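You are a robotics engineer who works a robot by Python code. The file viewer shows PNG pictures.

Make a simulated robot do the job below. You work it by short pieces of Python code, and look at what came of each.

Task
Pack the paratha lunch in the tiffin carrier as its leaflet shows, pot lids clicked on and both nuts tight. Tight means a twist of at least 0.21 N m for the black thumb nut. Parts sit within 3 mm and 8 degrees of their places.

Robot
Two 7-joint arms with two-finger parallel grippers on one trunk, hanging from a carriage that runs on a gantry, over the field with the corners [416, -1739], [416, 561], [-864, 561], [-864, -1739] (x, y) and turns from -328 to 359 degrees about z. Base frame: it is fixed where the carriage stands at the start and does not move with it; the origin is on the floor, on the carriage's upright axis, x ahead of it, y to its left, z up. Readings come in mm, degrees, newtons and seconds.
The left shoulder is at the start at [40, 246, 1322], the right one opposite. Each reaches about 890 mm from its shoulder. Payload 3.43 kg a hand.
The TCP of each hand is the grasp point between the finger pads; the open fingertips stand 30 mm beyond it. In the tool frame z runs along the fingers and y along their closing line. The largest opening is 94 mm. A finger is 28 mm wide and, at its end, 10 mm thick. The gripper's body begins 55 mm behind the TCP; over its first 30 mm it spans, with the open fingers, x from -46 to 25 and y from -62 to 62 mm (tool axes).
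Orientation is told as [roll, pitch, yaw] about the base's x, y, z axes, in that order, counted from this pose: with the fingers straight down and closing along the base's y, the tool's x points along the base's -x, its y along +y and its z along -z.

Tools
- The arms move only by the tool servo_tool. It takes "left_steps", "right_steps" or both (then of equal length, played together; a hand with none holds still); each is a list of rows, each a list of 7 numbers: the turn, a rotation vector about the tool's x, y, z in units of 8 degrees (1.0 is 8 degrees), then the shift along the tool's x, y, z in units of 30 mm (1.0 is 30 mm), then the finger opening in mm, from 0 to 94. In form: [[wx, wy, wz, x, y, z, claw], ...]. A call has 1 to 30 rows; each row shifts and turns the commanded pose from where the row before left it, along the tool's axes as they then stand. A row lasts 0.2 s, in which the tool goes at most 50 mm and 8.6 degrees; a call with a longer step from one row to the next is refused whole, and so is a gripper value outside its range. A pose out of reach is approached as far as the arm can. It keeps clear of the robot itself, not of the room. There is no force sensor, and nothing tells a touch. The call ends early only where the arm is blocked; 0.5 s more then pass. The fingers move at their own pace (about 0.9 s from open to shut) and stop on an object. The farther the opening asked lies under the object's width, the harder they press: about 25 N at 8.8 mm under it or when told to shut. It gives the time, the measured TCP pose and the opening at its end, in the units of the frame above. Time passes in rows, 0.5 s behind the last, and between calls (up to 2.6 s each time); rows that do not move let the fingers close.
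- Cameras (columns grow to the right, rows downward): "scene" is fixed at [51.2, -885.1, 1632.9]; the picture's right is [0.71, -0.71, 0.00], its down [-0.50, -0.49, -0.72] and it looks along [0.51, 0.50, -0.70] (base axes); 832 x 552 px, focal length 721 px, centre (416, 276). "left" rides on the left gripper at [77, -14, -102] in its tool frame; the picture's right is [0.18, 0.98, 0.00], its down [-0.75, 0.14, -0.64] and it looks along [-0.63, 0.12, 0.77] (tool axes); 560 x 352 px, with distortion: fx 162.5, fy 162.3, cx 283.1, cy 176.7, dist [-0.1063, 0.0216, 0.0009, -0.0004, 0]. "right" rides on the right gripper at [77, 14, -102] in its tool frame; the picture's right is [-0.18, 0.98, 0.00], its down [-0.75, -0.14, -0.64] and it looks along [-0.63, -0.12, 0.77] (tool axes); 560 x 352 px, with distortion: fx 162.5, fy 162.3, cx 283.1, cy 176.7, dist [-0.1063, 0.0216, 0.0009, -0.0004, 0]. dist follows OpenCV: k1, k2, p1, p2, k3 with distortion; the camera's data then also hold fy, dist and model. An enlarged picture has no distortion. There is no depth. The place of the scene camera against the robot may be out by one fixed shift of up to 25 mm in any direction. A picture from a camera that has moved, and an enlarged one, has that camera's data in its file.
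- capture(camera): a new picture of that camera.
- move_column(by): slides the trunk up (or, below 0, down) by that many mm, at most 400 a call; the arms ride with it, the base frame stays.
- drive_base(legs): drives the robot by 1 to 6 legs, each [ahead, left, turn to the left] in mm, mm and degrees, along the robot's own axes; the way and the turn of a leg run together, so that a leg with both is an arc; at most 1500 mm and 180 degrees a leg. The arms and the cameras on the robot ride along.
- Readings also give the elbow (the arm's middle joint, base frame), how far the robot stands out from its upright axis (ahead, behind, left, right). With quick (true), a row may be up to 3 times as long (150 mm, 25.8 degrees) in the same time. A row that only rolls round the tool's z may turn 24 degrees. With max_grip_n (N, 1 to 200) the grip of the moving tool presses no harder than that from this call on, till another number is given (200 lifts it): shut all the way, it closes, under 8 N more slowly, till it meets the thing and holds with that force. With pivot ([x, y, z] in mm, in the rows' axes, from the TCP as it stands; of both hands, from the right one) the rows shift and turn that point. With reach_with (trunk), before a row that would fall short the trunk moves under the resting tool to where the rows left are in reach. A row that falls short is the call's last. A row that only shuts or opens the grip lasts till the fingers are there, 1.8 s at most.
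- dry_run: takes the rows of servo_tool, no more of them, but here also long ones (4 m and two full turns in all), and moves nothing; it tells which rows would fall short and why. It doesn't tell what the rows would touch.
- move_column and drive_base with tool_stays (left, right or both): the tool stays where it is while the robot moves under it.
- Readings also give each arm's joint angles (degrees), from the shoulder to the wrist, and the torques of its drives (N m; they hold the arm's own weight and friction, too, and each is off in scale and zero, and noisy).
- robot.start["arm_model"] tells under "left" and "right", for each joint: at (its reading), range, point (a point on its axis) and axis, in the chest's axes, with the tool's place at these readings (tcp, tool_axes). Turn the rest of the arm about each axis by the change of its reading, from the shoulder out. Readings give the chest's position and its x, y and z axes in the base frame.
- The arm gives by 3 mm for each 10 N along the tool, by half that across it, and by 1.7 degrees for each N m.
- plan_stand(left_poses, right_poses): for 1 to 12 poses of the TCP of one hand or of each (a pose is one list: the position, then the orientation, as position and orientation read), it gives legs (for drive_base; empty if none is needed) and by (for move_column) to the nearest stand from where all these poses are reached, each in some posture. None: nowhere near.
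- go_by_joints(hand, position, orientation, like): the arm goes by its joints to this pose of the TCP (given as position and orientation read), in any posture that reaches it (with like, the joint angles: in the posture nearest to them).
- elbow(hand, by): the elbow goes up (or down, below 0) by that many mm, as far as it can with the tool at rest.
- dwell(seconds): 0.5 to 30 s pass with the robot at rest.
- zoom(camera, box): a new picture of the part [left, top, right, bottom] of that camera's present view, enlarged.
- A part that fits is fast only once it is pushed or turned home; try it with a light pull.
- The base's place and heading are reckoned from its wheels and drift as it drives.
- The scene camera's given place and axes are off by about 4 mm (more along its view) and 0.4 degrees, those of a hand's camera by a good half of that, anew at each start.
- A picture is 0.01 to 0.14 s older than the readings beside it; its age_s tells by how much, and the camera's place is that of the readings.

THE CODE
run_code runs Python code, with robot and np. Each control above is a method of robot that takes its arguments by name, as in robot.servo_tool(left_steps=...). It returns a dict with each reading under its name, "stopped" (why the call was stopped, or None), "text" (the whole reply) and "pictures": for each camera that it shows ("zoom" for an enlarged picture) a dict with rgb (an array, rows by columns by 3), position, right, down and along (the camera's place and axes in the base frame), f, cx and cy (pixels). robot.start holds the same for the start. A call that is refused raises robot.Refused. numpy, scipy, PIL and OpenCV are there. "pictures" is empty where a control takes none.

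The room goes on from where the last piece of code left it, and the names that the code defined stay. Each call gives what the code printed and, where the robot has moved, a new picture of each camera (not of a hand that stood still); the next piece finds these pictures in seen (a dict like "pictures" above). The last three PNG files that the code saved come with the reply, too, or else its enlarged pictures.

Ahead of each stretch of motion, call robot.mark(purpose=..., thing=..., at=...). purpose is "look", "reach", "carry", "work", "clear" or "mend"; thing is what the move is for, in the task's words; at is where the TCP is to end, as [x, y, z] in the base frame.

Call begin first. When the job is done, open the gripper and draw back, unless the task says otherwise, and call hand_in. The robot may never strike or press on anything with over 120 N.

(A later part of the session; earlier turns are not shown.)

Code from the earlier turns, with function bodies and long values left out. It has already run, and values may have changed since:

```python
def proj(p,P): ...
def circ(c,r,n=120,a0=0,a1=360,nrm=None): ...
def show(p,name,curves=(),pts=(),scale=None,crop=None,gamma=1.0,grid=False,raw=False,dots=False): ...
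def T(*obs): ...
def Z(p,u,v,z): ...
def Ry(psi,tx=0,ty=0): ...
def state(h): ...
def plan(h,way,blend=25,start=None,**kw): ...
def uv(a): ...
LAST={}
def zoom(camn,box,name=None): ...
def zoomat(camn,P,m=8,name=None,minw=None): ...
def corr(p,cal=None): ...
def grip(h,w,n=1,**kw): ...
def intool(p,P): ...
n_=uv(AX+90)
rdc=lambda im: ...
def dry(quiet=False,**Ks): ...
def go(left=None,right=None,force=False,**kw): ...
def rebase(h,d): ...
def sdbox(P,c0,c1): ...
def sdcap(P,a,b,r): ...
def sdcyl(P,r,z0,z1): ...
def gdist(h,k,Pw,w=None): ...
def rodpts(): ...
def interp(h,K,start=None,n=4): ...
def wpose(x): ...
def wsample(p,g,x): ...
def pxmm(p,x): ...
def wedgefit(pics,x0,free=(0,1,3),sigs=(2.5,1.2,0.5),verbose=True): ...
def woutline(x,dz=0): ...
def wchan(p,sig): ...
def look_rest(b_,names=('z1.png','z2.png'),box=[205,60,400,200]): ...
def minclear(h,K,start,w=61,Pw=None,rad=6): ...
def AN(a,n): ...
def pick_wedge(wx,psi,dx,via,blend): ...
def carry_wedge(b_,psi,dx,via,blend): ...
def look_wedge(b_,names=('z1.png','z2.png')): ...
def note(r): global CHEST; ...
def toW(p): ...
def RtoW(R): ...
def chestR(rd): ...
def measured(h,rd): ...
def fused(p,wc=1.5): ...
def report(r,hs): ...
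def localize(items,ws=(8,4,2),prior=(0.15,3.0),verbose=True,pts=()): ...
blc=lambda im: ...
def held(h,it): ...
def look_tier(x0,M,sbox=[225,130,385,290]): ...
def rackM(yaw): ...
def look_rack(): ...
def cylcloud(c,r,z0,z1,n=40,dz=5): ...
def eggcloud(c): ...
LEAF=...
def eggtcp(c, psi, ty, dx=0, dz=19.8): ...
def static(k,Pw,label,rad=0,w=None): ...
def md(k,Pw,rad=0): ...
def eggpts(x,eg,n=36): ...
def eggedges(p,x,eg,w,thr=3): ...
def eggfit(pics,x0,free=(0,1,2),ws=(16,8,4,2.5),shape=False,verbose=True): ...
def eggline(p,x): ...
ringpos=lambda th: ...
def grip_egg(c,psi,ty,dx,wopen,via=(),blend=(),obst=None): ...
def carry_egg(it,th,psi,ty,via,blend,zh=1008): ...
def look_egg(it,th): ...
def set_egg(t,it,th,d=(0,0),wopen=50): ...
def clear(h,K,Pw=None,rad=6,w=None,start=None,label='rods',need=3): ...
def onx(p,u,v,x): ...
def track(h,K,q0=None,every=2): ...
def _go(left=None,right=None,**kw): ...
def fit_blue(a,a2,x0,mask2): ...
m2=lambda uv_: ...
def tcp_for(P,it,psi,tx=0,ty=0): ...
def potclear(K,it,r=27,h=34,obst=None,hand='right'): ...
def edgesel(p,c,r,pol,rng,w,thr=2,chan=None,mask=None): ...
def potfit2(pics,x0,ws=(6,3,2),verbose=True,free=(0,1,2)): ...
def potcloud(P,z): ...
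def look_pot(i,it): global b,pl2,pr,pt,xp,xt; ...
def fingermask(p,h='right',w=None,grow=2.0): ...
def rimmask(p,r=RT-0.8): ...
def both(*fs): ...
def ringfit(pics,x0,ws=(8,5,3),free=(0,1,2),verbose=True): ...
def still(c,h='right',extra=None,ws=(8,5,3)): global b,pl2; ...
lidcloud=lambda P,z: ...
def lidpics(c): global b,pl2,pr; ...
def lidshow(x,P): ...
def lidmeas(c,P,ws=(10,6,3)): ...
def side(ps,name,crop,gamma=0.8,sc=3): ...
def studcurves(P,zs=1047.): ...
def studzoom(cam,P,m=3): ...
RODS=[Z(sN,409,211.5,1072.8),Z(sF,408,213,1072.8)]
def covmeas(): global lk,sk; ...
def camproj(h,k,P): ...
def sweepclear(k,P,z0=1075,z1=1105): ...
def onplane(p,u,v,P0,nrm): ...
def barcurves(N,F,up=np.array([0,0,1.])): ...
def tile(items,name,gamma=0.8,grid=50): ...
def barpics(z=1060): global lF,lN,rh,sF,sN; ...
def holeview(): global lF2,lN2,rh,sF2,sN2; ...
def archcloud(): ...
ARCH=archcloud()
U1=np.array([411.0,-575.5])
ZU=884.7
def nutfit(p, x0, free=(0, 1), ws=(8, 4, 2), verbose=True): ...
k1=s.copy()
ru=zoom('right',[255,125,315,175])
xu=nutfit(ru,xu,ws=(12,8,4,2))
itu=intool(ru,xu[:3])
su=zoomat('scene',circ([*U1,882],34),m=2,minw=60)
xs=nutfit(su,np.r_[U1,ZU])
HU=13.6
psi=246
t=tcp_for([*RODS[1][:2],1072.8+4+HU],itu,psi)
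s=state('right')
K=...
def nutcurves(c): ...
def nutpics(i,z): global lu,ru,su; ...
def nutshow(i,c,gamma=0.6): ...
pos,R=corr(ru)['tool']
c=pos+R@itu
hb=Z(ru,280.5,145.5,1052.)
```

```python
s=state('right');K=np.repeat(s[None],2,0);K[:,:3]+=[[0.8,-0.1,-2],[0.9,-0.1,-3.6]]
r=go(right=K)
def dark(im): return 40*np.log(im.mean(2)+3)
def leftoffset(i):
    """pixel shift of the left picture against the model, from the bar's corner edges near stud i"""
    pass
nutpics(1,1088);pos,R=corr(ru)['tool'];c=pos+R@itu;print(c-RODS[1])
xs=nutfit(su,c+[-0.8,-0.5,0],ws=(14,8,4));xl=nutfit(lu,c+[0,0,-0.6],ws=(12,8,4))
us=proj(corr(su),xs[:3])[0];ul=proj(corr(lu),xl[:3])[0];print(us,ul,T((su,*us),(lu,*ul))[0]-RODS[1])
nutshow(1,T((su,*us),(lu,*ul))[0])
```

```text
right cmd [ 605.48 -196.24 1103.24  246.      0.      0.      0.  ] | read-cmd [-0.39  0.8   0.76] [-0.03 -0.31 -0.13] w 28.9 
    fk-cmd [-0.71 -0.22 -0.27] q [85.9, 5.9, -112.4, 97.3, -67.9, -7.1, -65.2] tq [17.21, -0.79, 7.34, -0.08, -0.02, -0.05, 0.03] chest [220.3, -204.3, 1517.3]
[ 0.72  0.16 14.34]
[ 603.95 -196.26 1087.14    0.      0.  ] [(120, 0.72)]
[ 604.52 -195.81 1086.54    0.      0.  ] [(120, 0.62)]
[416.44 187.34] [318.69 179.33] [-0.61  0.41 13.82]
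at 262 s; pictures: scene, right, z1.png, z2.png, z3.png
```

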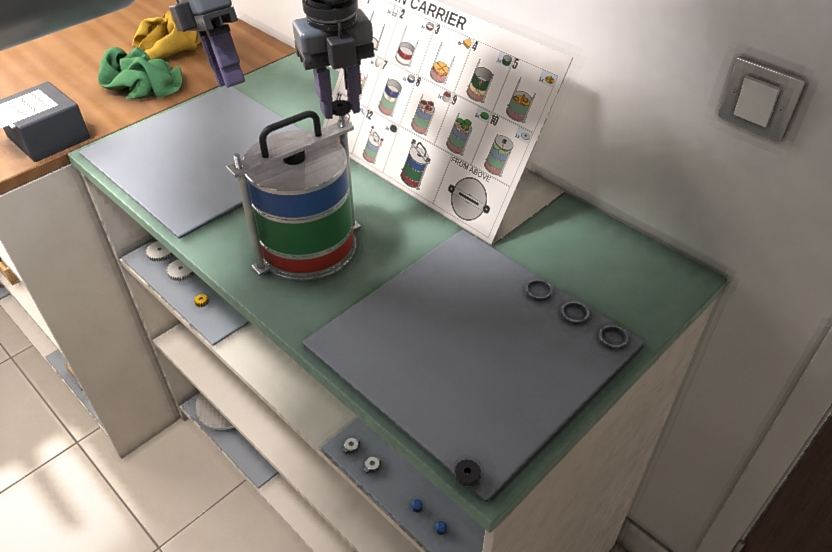

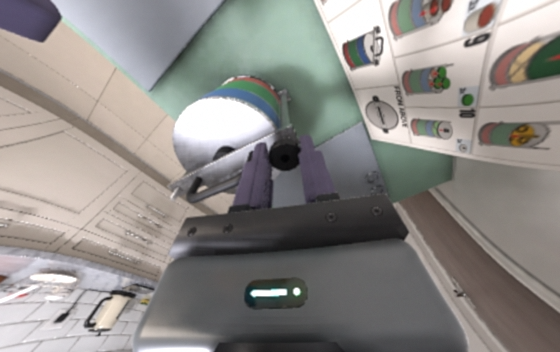

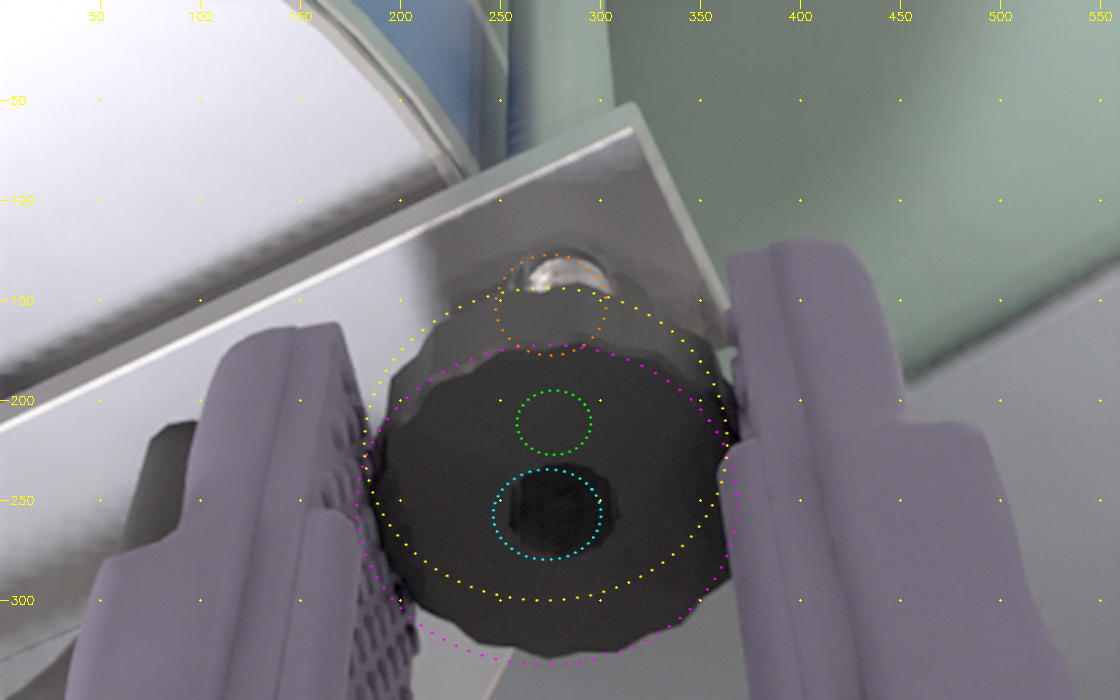

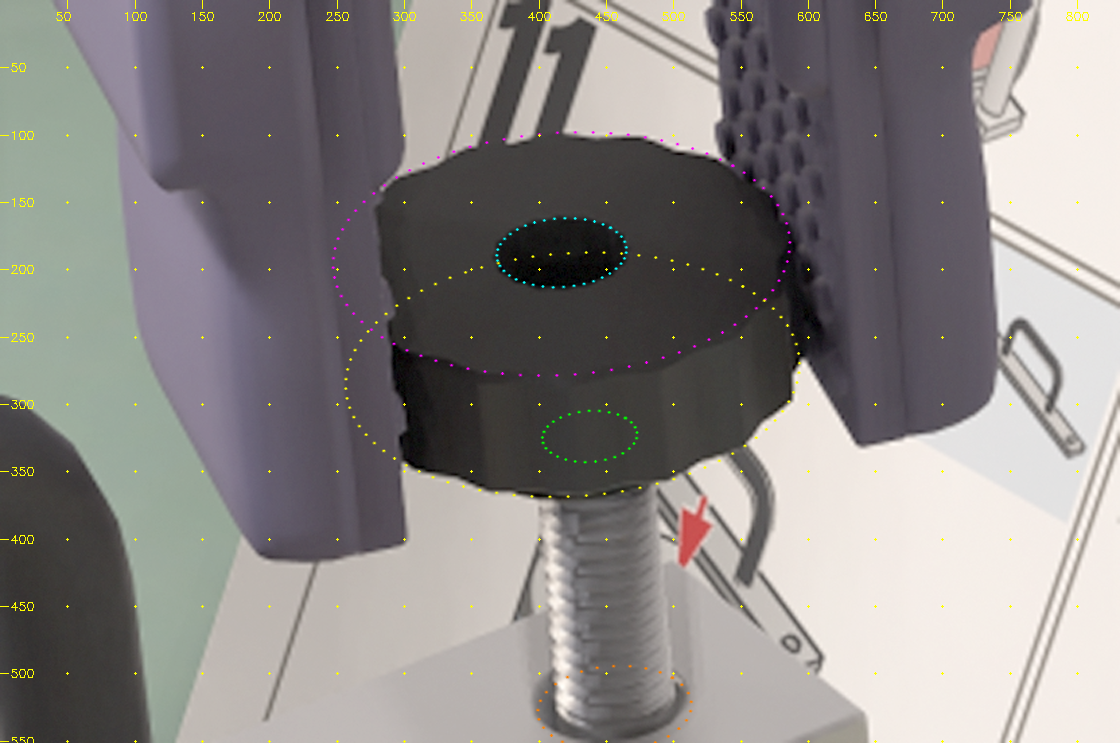

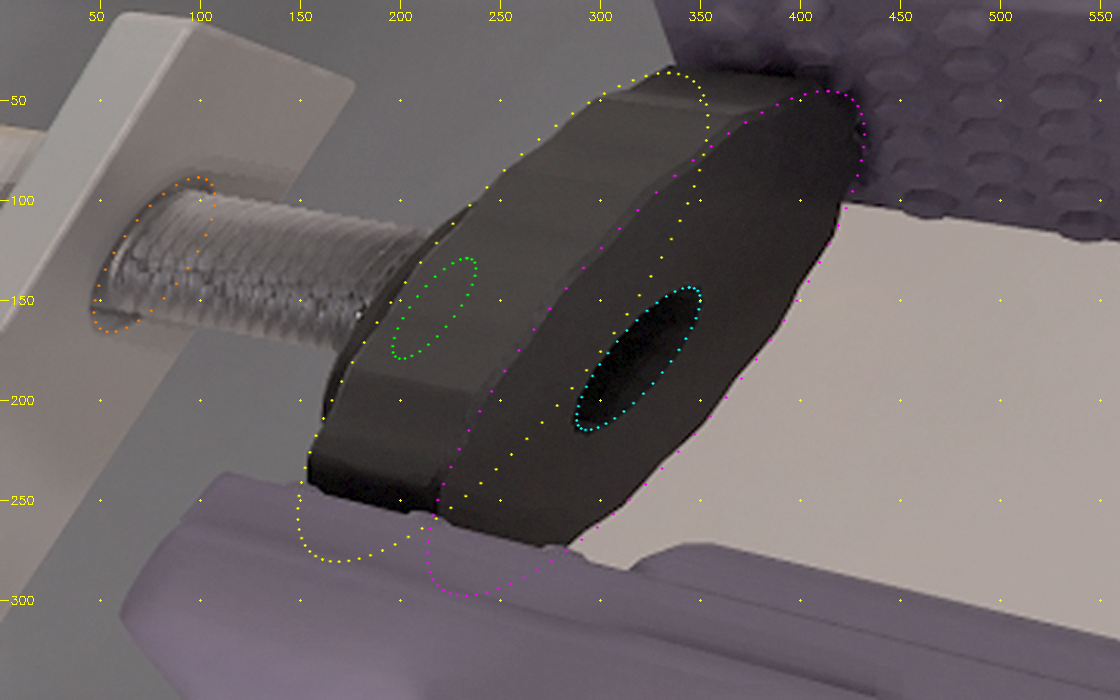

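```python
import inspect
print(state('right'),state('left'))
```

```text
[ 605.48 -196.24 1103.24  246.      0.      0.      0.  ] [ 545.56   -7.02 1100.    171.55  -22.      0.     24.  ]
at 262 s; pictures: none, as the robot has not moved
```

```python
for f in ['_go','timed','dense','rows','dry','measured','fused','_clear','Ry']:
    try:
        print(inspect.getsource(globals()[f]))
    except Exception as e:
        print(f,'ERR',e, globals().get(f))
nutpics(1,1073)
c=held('right',itu);print(c)
nutshow(1,c)
```

```text
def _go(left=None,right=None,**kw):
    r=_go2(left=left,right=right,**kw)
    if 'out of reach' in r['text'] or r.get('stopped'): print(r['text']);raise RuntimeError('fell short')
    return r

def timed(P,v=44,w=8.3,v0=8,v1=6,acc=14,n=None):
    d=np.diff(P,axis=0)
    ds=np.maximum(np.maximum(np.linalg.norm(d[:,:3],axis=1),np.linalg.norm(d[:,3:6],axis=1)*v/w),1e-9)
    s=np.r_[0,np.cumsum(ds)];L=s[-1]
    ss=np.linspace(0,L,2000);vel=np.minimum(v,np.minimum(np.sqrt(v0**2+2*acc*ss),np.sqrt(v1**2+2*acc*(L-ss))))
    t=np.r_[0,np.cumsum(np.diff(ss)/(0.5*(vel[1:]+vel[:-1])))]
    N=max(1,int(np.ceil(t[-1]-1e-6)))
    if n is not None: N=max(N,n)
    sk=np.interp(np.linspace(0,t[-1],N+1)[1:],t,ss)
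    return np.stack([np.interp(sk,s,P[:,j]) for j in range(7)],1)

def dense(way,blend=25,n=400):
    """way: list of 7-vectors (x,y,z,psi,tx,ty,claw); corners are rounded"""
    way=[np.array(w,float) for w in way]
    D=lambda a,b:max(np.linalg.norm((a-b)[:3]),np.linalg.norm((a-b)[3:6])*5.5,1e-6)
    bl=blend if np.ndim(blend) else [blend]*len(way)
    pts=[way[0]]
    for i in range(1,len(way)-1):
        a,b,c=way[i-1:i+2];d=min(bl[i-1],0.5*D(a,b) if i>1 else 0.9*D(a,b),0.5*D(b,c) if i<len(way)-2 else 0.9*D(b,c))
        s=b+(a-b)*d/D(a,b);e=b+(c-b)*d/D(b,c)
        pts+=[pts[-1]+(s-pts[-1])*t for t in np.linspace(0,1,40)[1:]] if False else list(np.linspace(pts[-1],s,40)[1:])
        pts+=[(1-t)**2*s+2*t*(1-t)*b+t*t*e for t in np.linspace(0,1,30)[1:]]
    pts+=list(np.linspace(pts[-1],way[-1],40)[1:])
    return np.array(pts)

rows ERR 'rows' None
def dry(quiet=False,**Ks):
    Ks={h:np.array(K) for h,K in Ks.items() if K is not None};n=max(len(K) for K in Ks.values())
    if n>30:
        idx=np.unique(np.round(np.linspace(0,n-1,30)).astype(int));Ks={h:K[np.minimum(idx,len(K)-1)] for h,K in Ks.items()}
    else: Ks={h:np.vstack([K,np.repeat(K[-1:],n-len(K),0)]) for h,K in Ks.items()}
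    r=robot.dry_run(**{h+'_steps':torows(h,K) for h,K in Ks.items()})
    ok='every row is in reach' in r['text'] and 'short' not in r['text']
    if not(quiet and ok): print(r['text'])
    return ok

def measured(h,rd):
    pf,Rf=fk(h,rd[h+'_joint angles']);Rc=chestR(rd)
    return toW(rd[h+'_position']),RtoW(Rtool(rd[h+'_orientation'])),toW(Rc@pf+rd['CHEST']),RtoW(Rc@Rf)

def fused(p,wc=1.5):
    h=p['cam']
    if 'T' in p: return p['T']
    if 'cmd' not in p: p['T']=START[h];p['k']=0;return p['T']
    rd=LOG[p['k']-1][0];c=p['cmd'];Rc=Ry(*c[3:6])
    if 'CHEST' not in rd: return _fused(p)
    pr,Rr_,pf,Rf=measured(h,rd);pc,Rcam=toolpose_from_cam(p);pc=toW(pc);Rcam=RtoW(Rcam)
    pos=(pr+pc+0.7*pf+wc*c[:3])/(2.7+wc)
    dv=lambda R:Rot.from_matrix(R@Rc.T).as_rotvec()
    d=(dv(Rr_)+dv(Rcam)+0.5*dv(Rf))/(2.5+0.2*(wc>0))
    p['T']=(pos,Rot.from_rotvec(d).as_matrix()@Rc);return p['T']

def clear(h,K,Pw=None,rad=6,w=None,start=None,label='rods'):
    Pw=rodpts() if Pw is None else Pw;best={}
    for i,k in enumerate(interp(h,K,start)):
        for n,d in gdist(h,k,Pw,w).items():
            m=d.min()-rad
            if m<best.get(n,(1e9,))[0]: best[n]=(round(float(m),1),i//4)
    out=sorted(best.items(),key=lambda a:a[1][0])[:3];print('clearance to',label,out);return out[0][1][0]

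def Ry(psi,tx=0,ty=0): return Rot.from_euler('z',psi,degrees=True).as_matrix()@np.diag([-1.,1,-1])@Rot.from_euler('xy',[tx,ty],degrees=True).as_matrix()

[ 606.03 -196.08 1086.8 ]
at 262 s; pictures: z1.png, z2.png, z3.png
```

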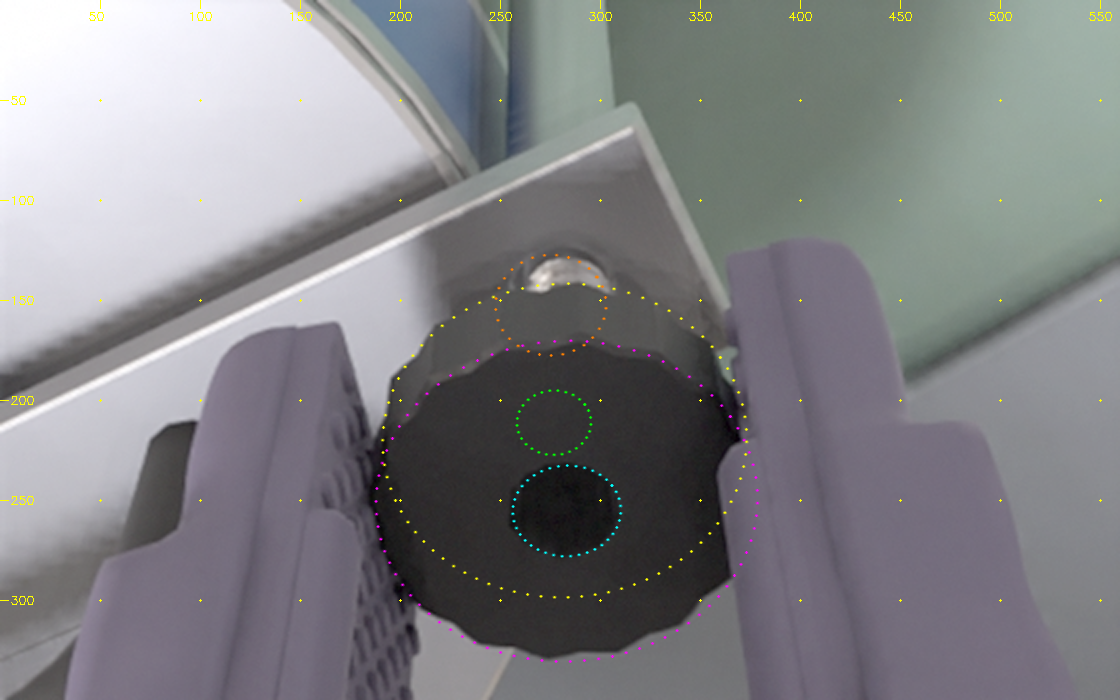

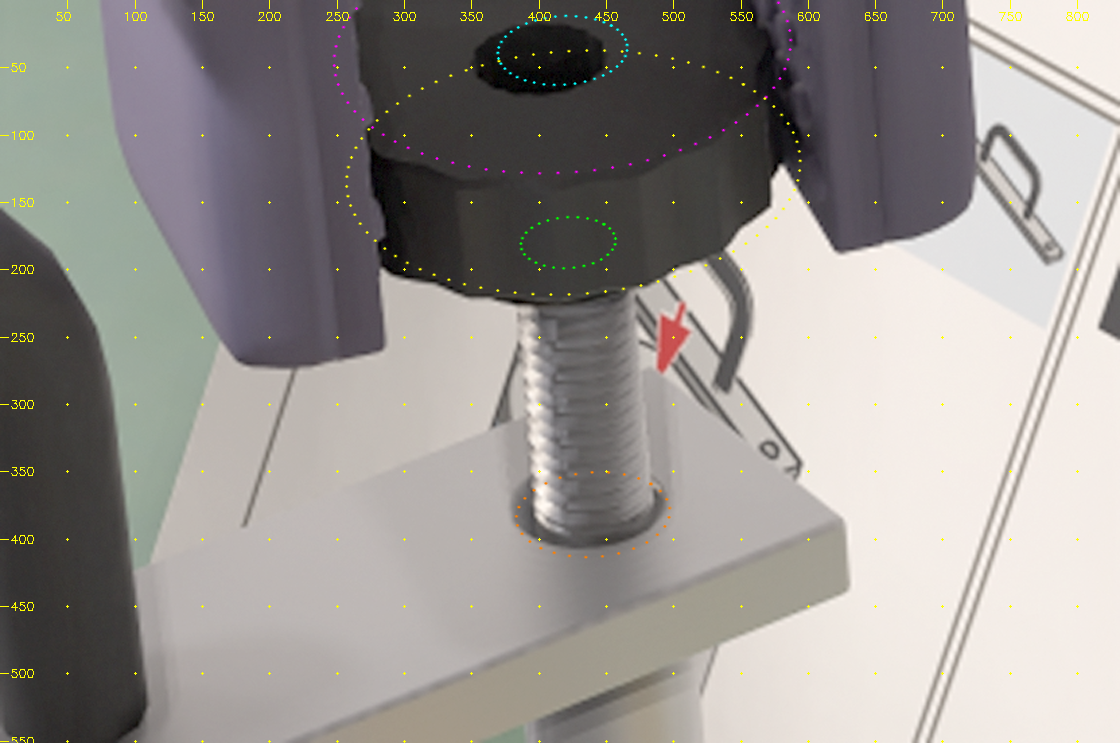

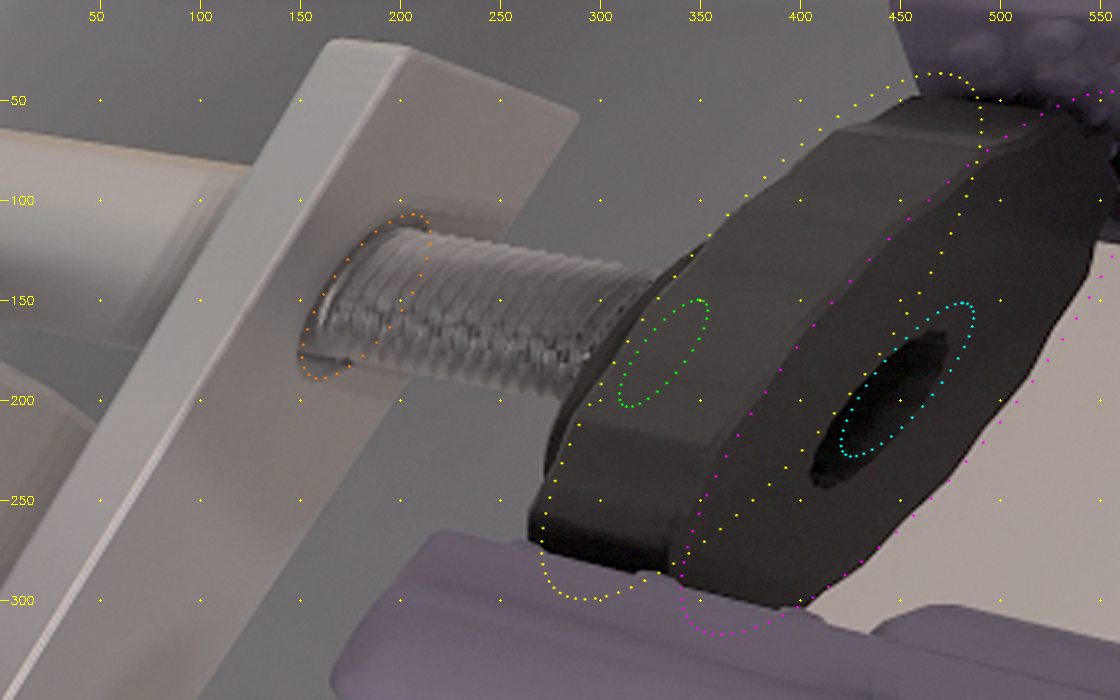

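```python
s=state('right');d=np.r_[uv(336)[:2],0]*0.8
K=np.array([s,s,s,s]);K[0,:3]+=d*0.8;K[1,:3]+=d+[0,0,-0.8];K[2,:3]+=d+[0,0,-2.4];K[3,:3]+=d+[0,0,-4]
robot.mark(purpose='carry',thing='black thumb nut',at=K[-1,:3].tolist())
r=go(right=K)
nutpics(1,1070)
c=held('right',itu);print(c)
nutshow(1,c)
```

```text
right cmd [ 606.21 -196.56 1099.24  246.      0.      0.      0.  ] | read-cmd [-0.62  0.22  1.46] [-0.03 -0.31 -0.13] w 28.9 
    fk-cmd [-1.34 -0.37 -0.36] q [85.5, 5.9, -112.7, 96.9, -67.5, -7.3, -65.6] tq [16.95, -0.97, 7.0, -0.36, 0.0, -0.01, -0.02] chest [220.3, -204.3, 1517.3]
[ 606.76 -196.41 1082.8 ]
at 263 s; pictures: scene, right, z1.png, z2.png, z3.png
```

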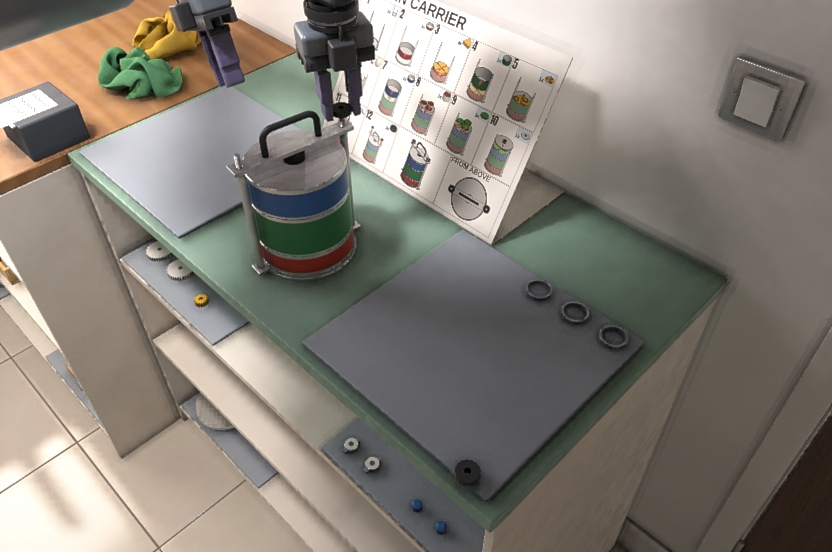

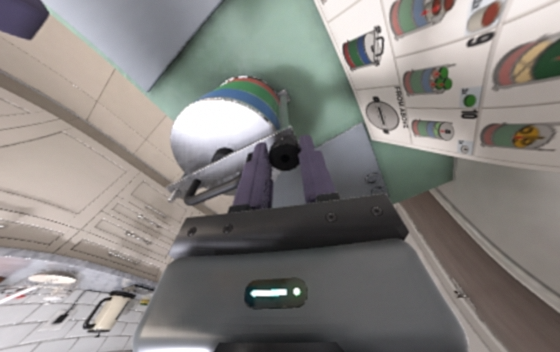

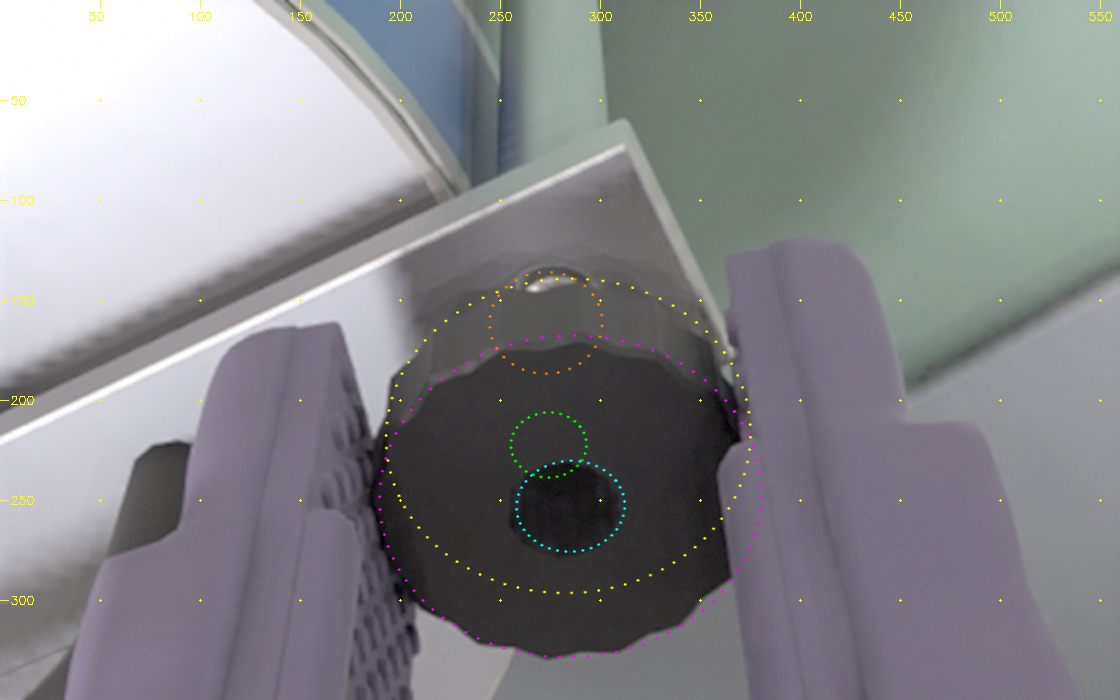

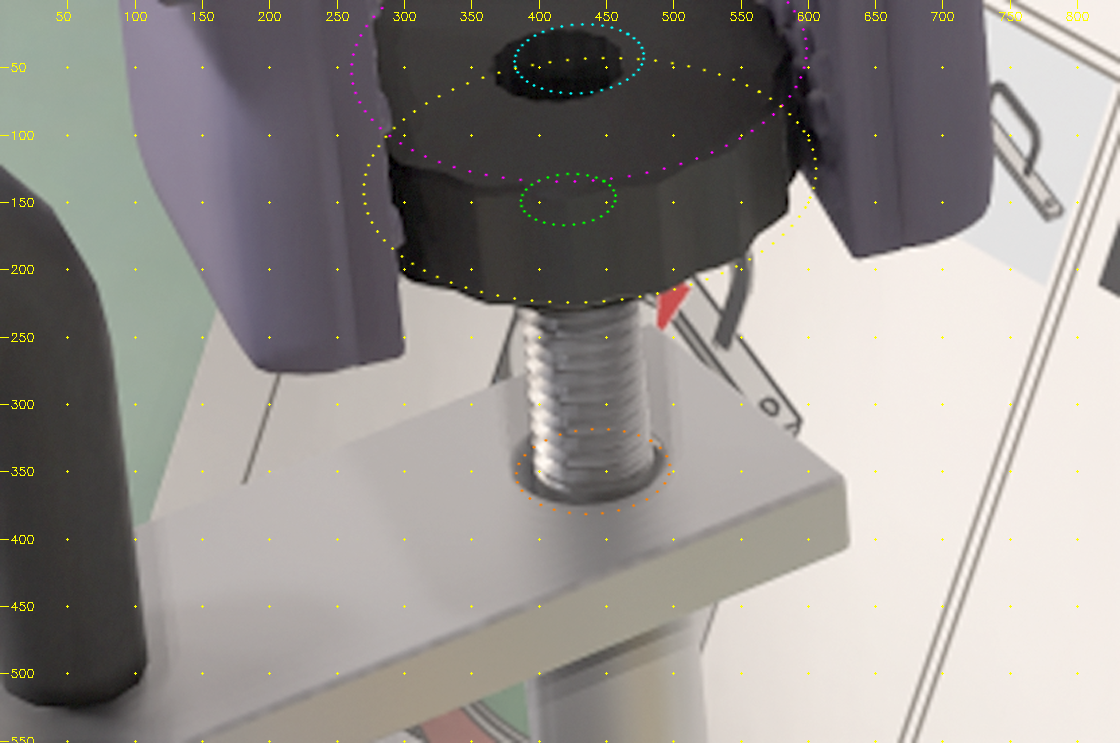

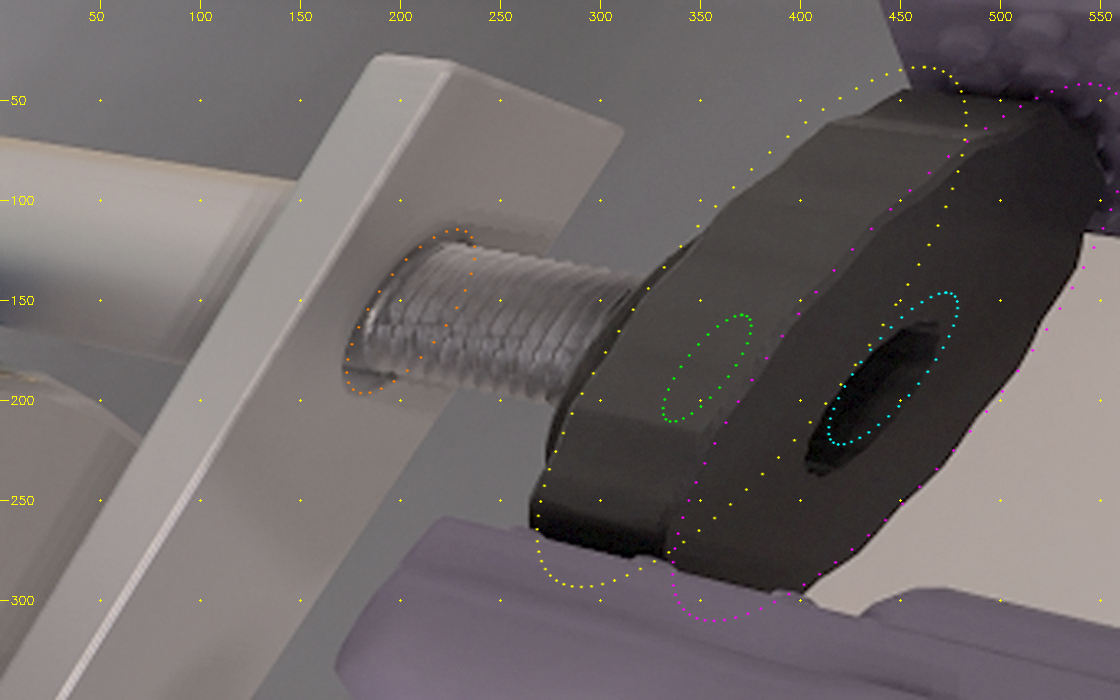

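```python
def nutz(i,c0):
    """fit the top hole of the nut in the scene and left pictures (offset from the held prediction)"""
    out={}
    for nm,p in (('s',su),('l',lu)):
        try:
            x=nutfit(p,c0,free=(0,1),verbose=False)
            out[nm]=x
        except Exception as e: out[nm]=str(e)
    return out
s=state('right')
K=np.array([s,s,s]);K[0,2]-=1.7;K[1,2]-=3.6;K[2,2]-=5
robot.mark(purpose='carry',thing='black thumb nut',at=K[-1,:3].tolist())
r=go(right=K)
nutpics(1,1070)
c=held('right',itu);print(c)
nutshow(1,c)
```

```text
right cmd [ 606.21 -196.56 1094.24  246.      0.      0.      0.  ] | read-cmd [-0.52  0.22  1.26] [-0.12 -0.27 -0.13] w 28.9 
    fk-cmd [ 0.7  -0.7  -0.74] q [85.0, 5.7, -113.1, 96.0, -67.1, -7.6, -66.1] tq [17.02, -0.15, 7.0, 0.47, 0.02, -0.05, -0.02] chest [220.3, -204.3, 1517.3]
[ 606.76 -196.41 1077.8 ]
at 264 s; pictures: scene, right, z1.png, z2.png, z3.png
```

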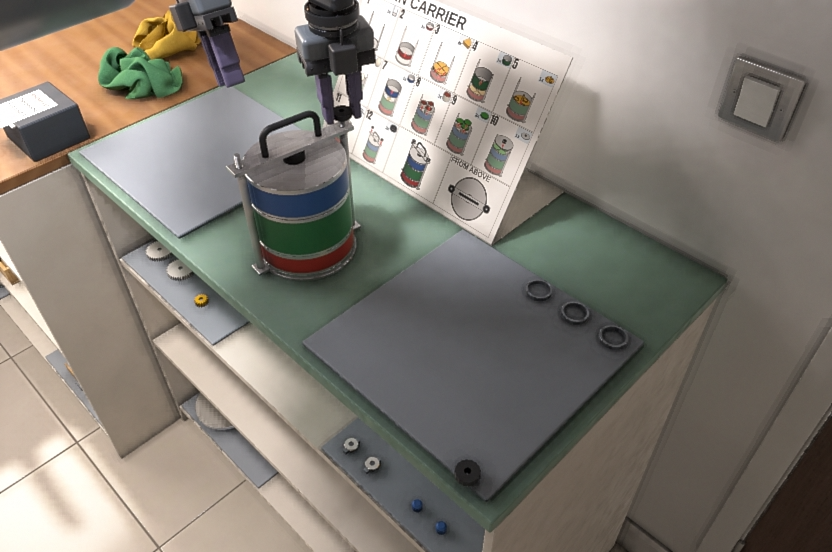

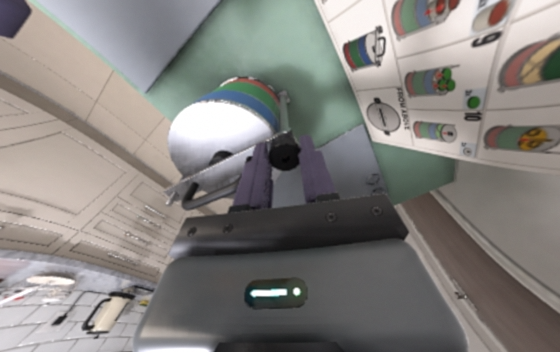

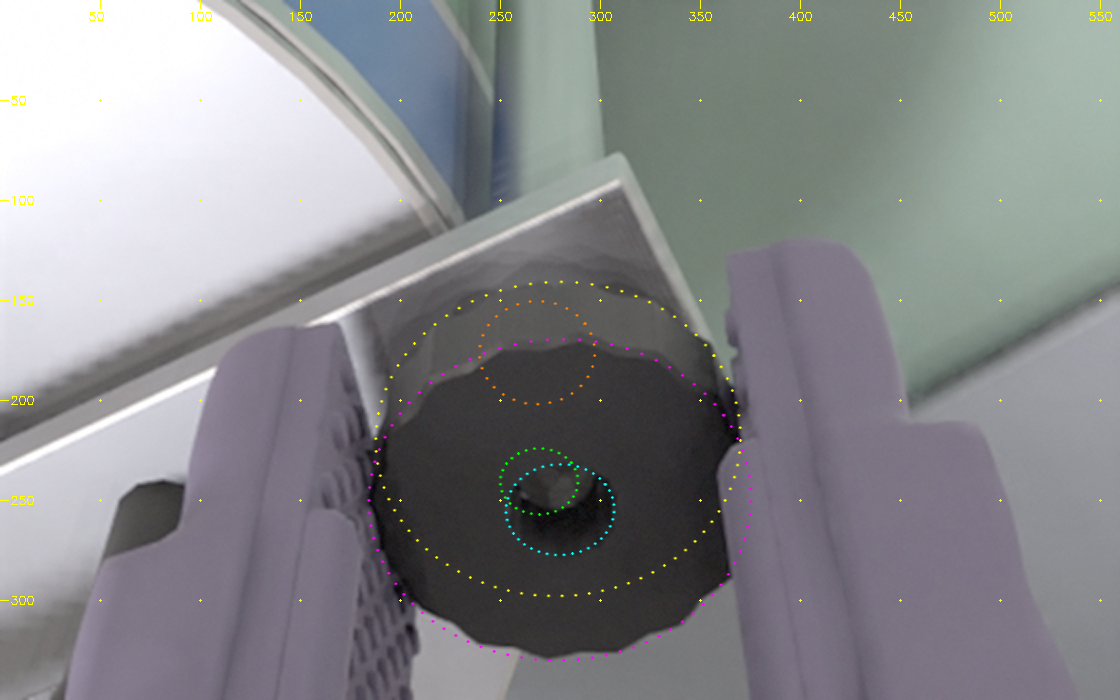

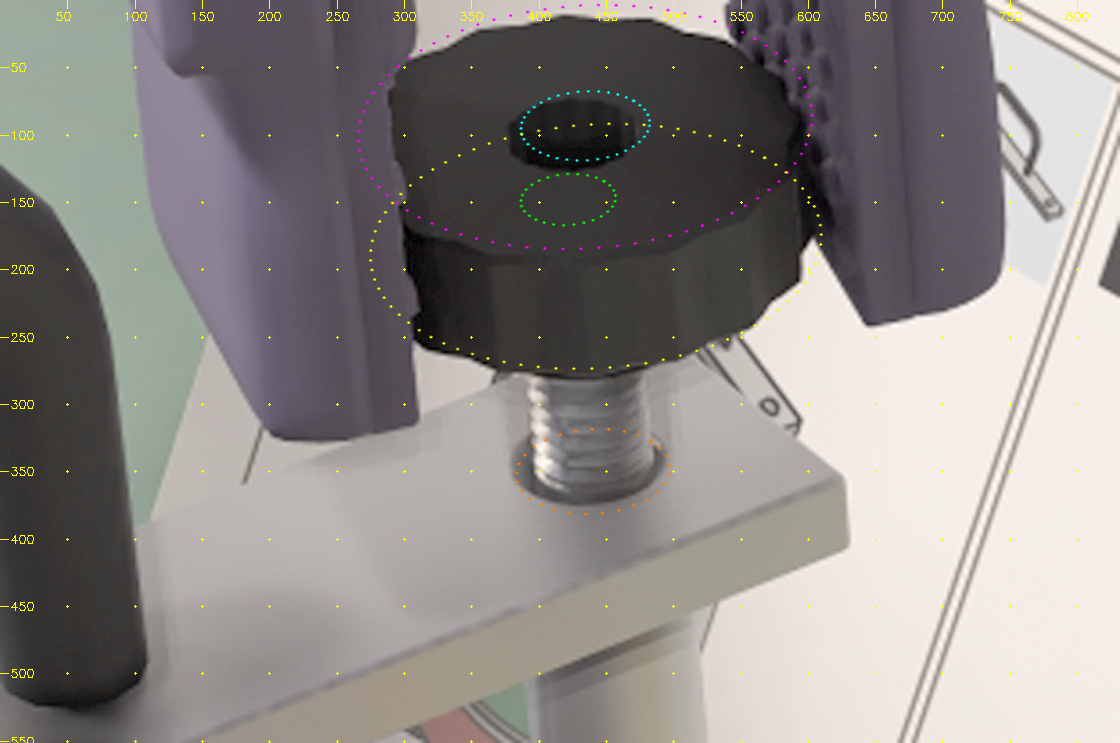

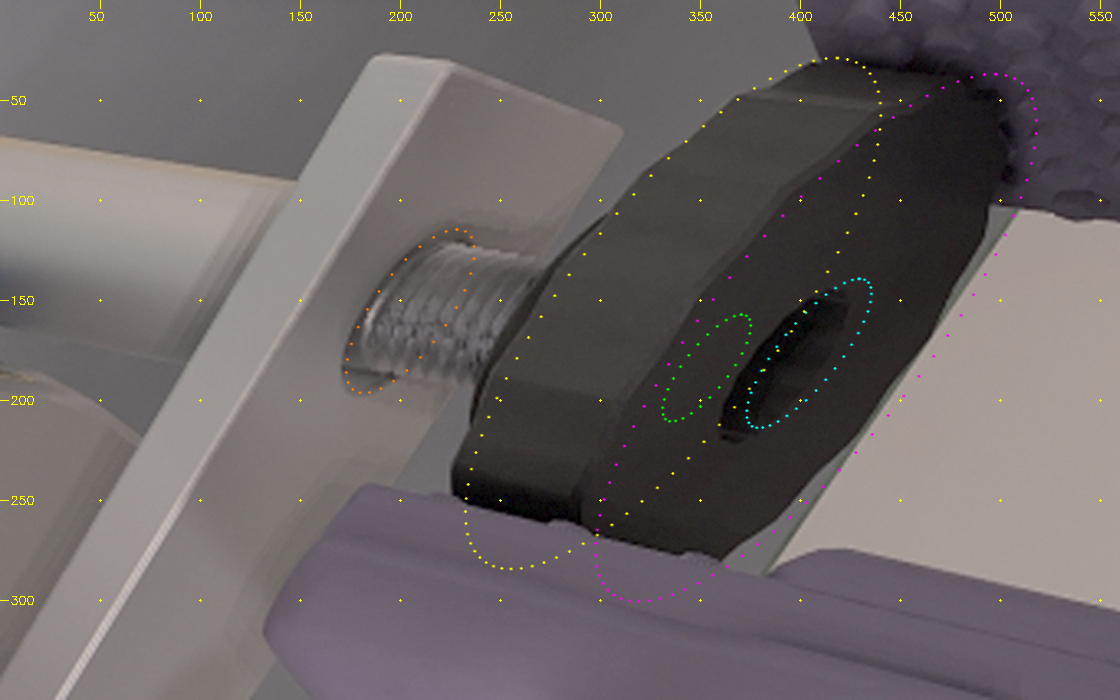

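```python
s=state('right')
ecc=np.array([0.2,0.2,0])
AXF=(s[:3]+Ry(s[3])@ecc)[:2]
def helix(ax,p0,p1,z0,z1,w,n,ease=True):
    t=np.linspace(0,1,n+1)[1:]
    K=[]
    for a in t:
        ps=p0+(p1-p0)*a;z=z0+(z1-z0)*a
        K.append(np.r_[np.r_[ax,z]-Ry(ps)@ecc,ps,0,0,w])
    return np.array(K)
K=helix(AXF,246,345,s[2],1086.5,0,12)
print(K[[0,-1]])
try: clear('right',K,ARCH,5,w=29,label='arch',need=0)
except Exception as e: print(e)
track('right',K,every=4)
print(dry(right=K))
K2=helix(AXF,345,30,1084,1082,0,38)
for z in (1082,):
    for ps in range(345,20,-15):
        k=np.r_[AXF,z,ps,0,0,0];g=gdist('right',k,ARCH,29);print(ps,sorted([(round(float(d.min()-5),1),n) for n,d in g.items()])[:2])
```

```text
[[ 606.23 -196.6  1093.59  254.25    0.      0.      0.  ]
 [ 606.62 -196.71 1086.5   345.      0.      0.      0.  ]]
clearance to arch [('finger', (5.1, 4)), ('tip', (7.4, 5)), ('slide', (50.5, 6))]
[606, -197, 1094, 254] [88, 5, -117, 97, -63, -5, -73] 0 21
[606, -197, 1091, 287] [88, 4, -117, 97, -63, -5, -106] 0 21
[607, -197, 1088, 320] [89, 4, -119, 97, -61, -4, -138] 0 23
[607, -197, 1086, 345] [93, 1, -125, 97, -55, -1, -160] 0 12
every row is in reach
True
345 [(23.5, 'finger'), (23.7, 'tip')]
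330 [(19.3, 'tip'), (19.4, 'finger')]
315 [(14.2, 'tip'), (14.3, 'finger')]
300 [(7.0, 'finger'), (8.7, 'tip')]
285 [(2.7, 'finger'), (7.8, 'tip')]
270 [(5.2, 'finger'), (10.6, 'tip')]
255 [(5.5, 'finger'), (10.9, 'tip')]
240 [(3.0, 'finger'), (8.4, 'tip')]
225 [(5.7, 'finger'), (8.1, 'tip')]
210 [(13.0, 'tip'), (13.1, 'finger')]
195 [(18.6, 'finger'), (18.6, 'tip')]
180 [(22.6, 'finger'), (22.8, 'tip')]
165 [(23.5, 'finger'), (23.7, 'tip')]
150 [(19.3, 'tip'), (19.4, 'finger')]
135 [(14.2, 'tip'), (14.3, 'finger')]
120 [(7.0, 'finger'), (8.7, 'tip')]
105 [(2.7, 'finger'), (7.8, 'tip')]
90 [(5.2, 'finger'), (10.6, 'tip')]
75 [(5.5, 'finger'), (10.9, 'tip')]
60 [(3.0, 'finger'), (8.4, 'tip')]
45 [(5.7, 'finger'), (8.1, 'tip')]
30 [(13.0, 'tip'), (13.1, 'finger')]
at 264 s; pictures: scene
```

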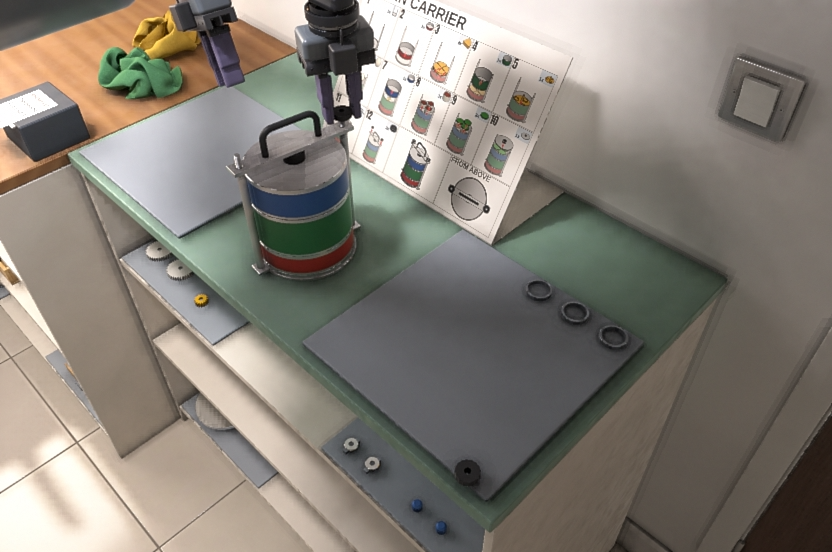

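```python
robot.mark(purpose='carry',thing='black thumb nut',at=K[-1,:3].tolist())
r=go(right=K)
nutpics(1,1070)
c=held('right',itu);print(c)
nutshow(1,c)
```

```text
right cmd [ 606.62 -196.71 1086.5   345.      0.      0.      0.  ] | read-cmd [-0.82  0.46  2.5 ] [ 0.03  0.1  -0.23] w 28.8 
    fk-cmd [ 0.04 -0.5   1.05] q [95.5, -0.9, -127.7, 97.8, -51.9, 0.6, -157.8] tq [16.64, 0.26, 5.57, -1.2, 0.17, 0.08, -0.33] chest [220.4, -204.4, 1517.3]
[ 606.38 -196.19 1070.06]
at 266 s; pictures: scene, right, z1.png, z2.png, z3.png
```

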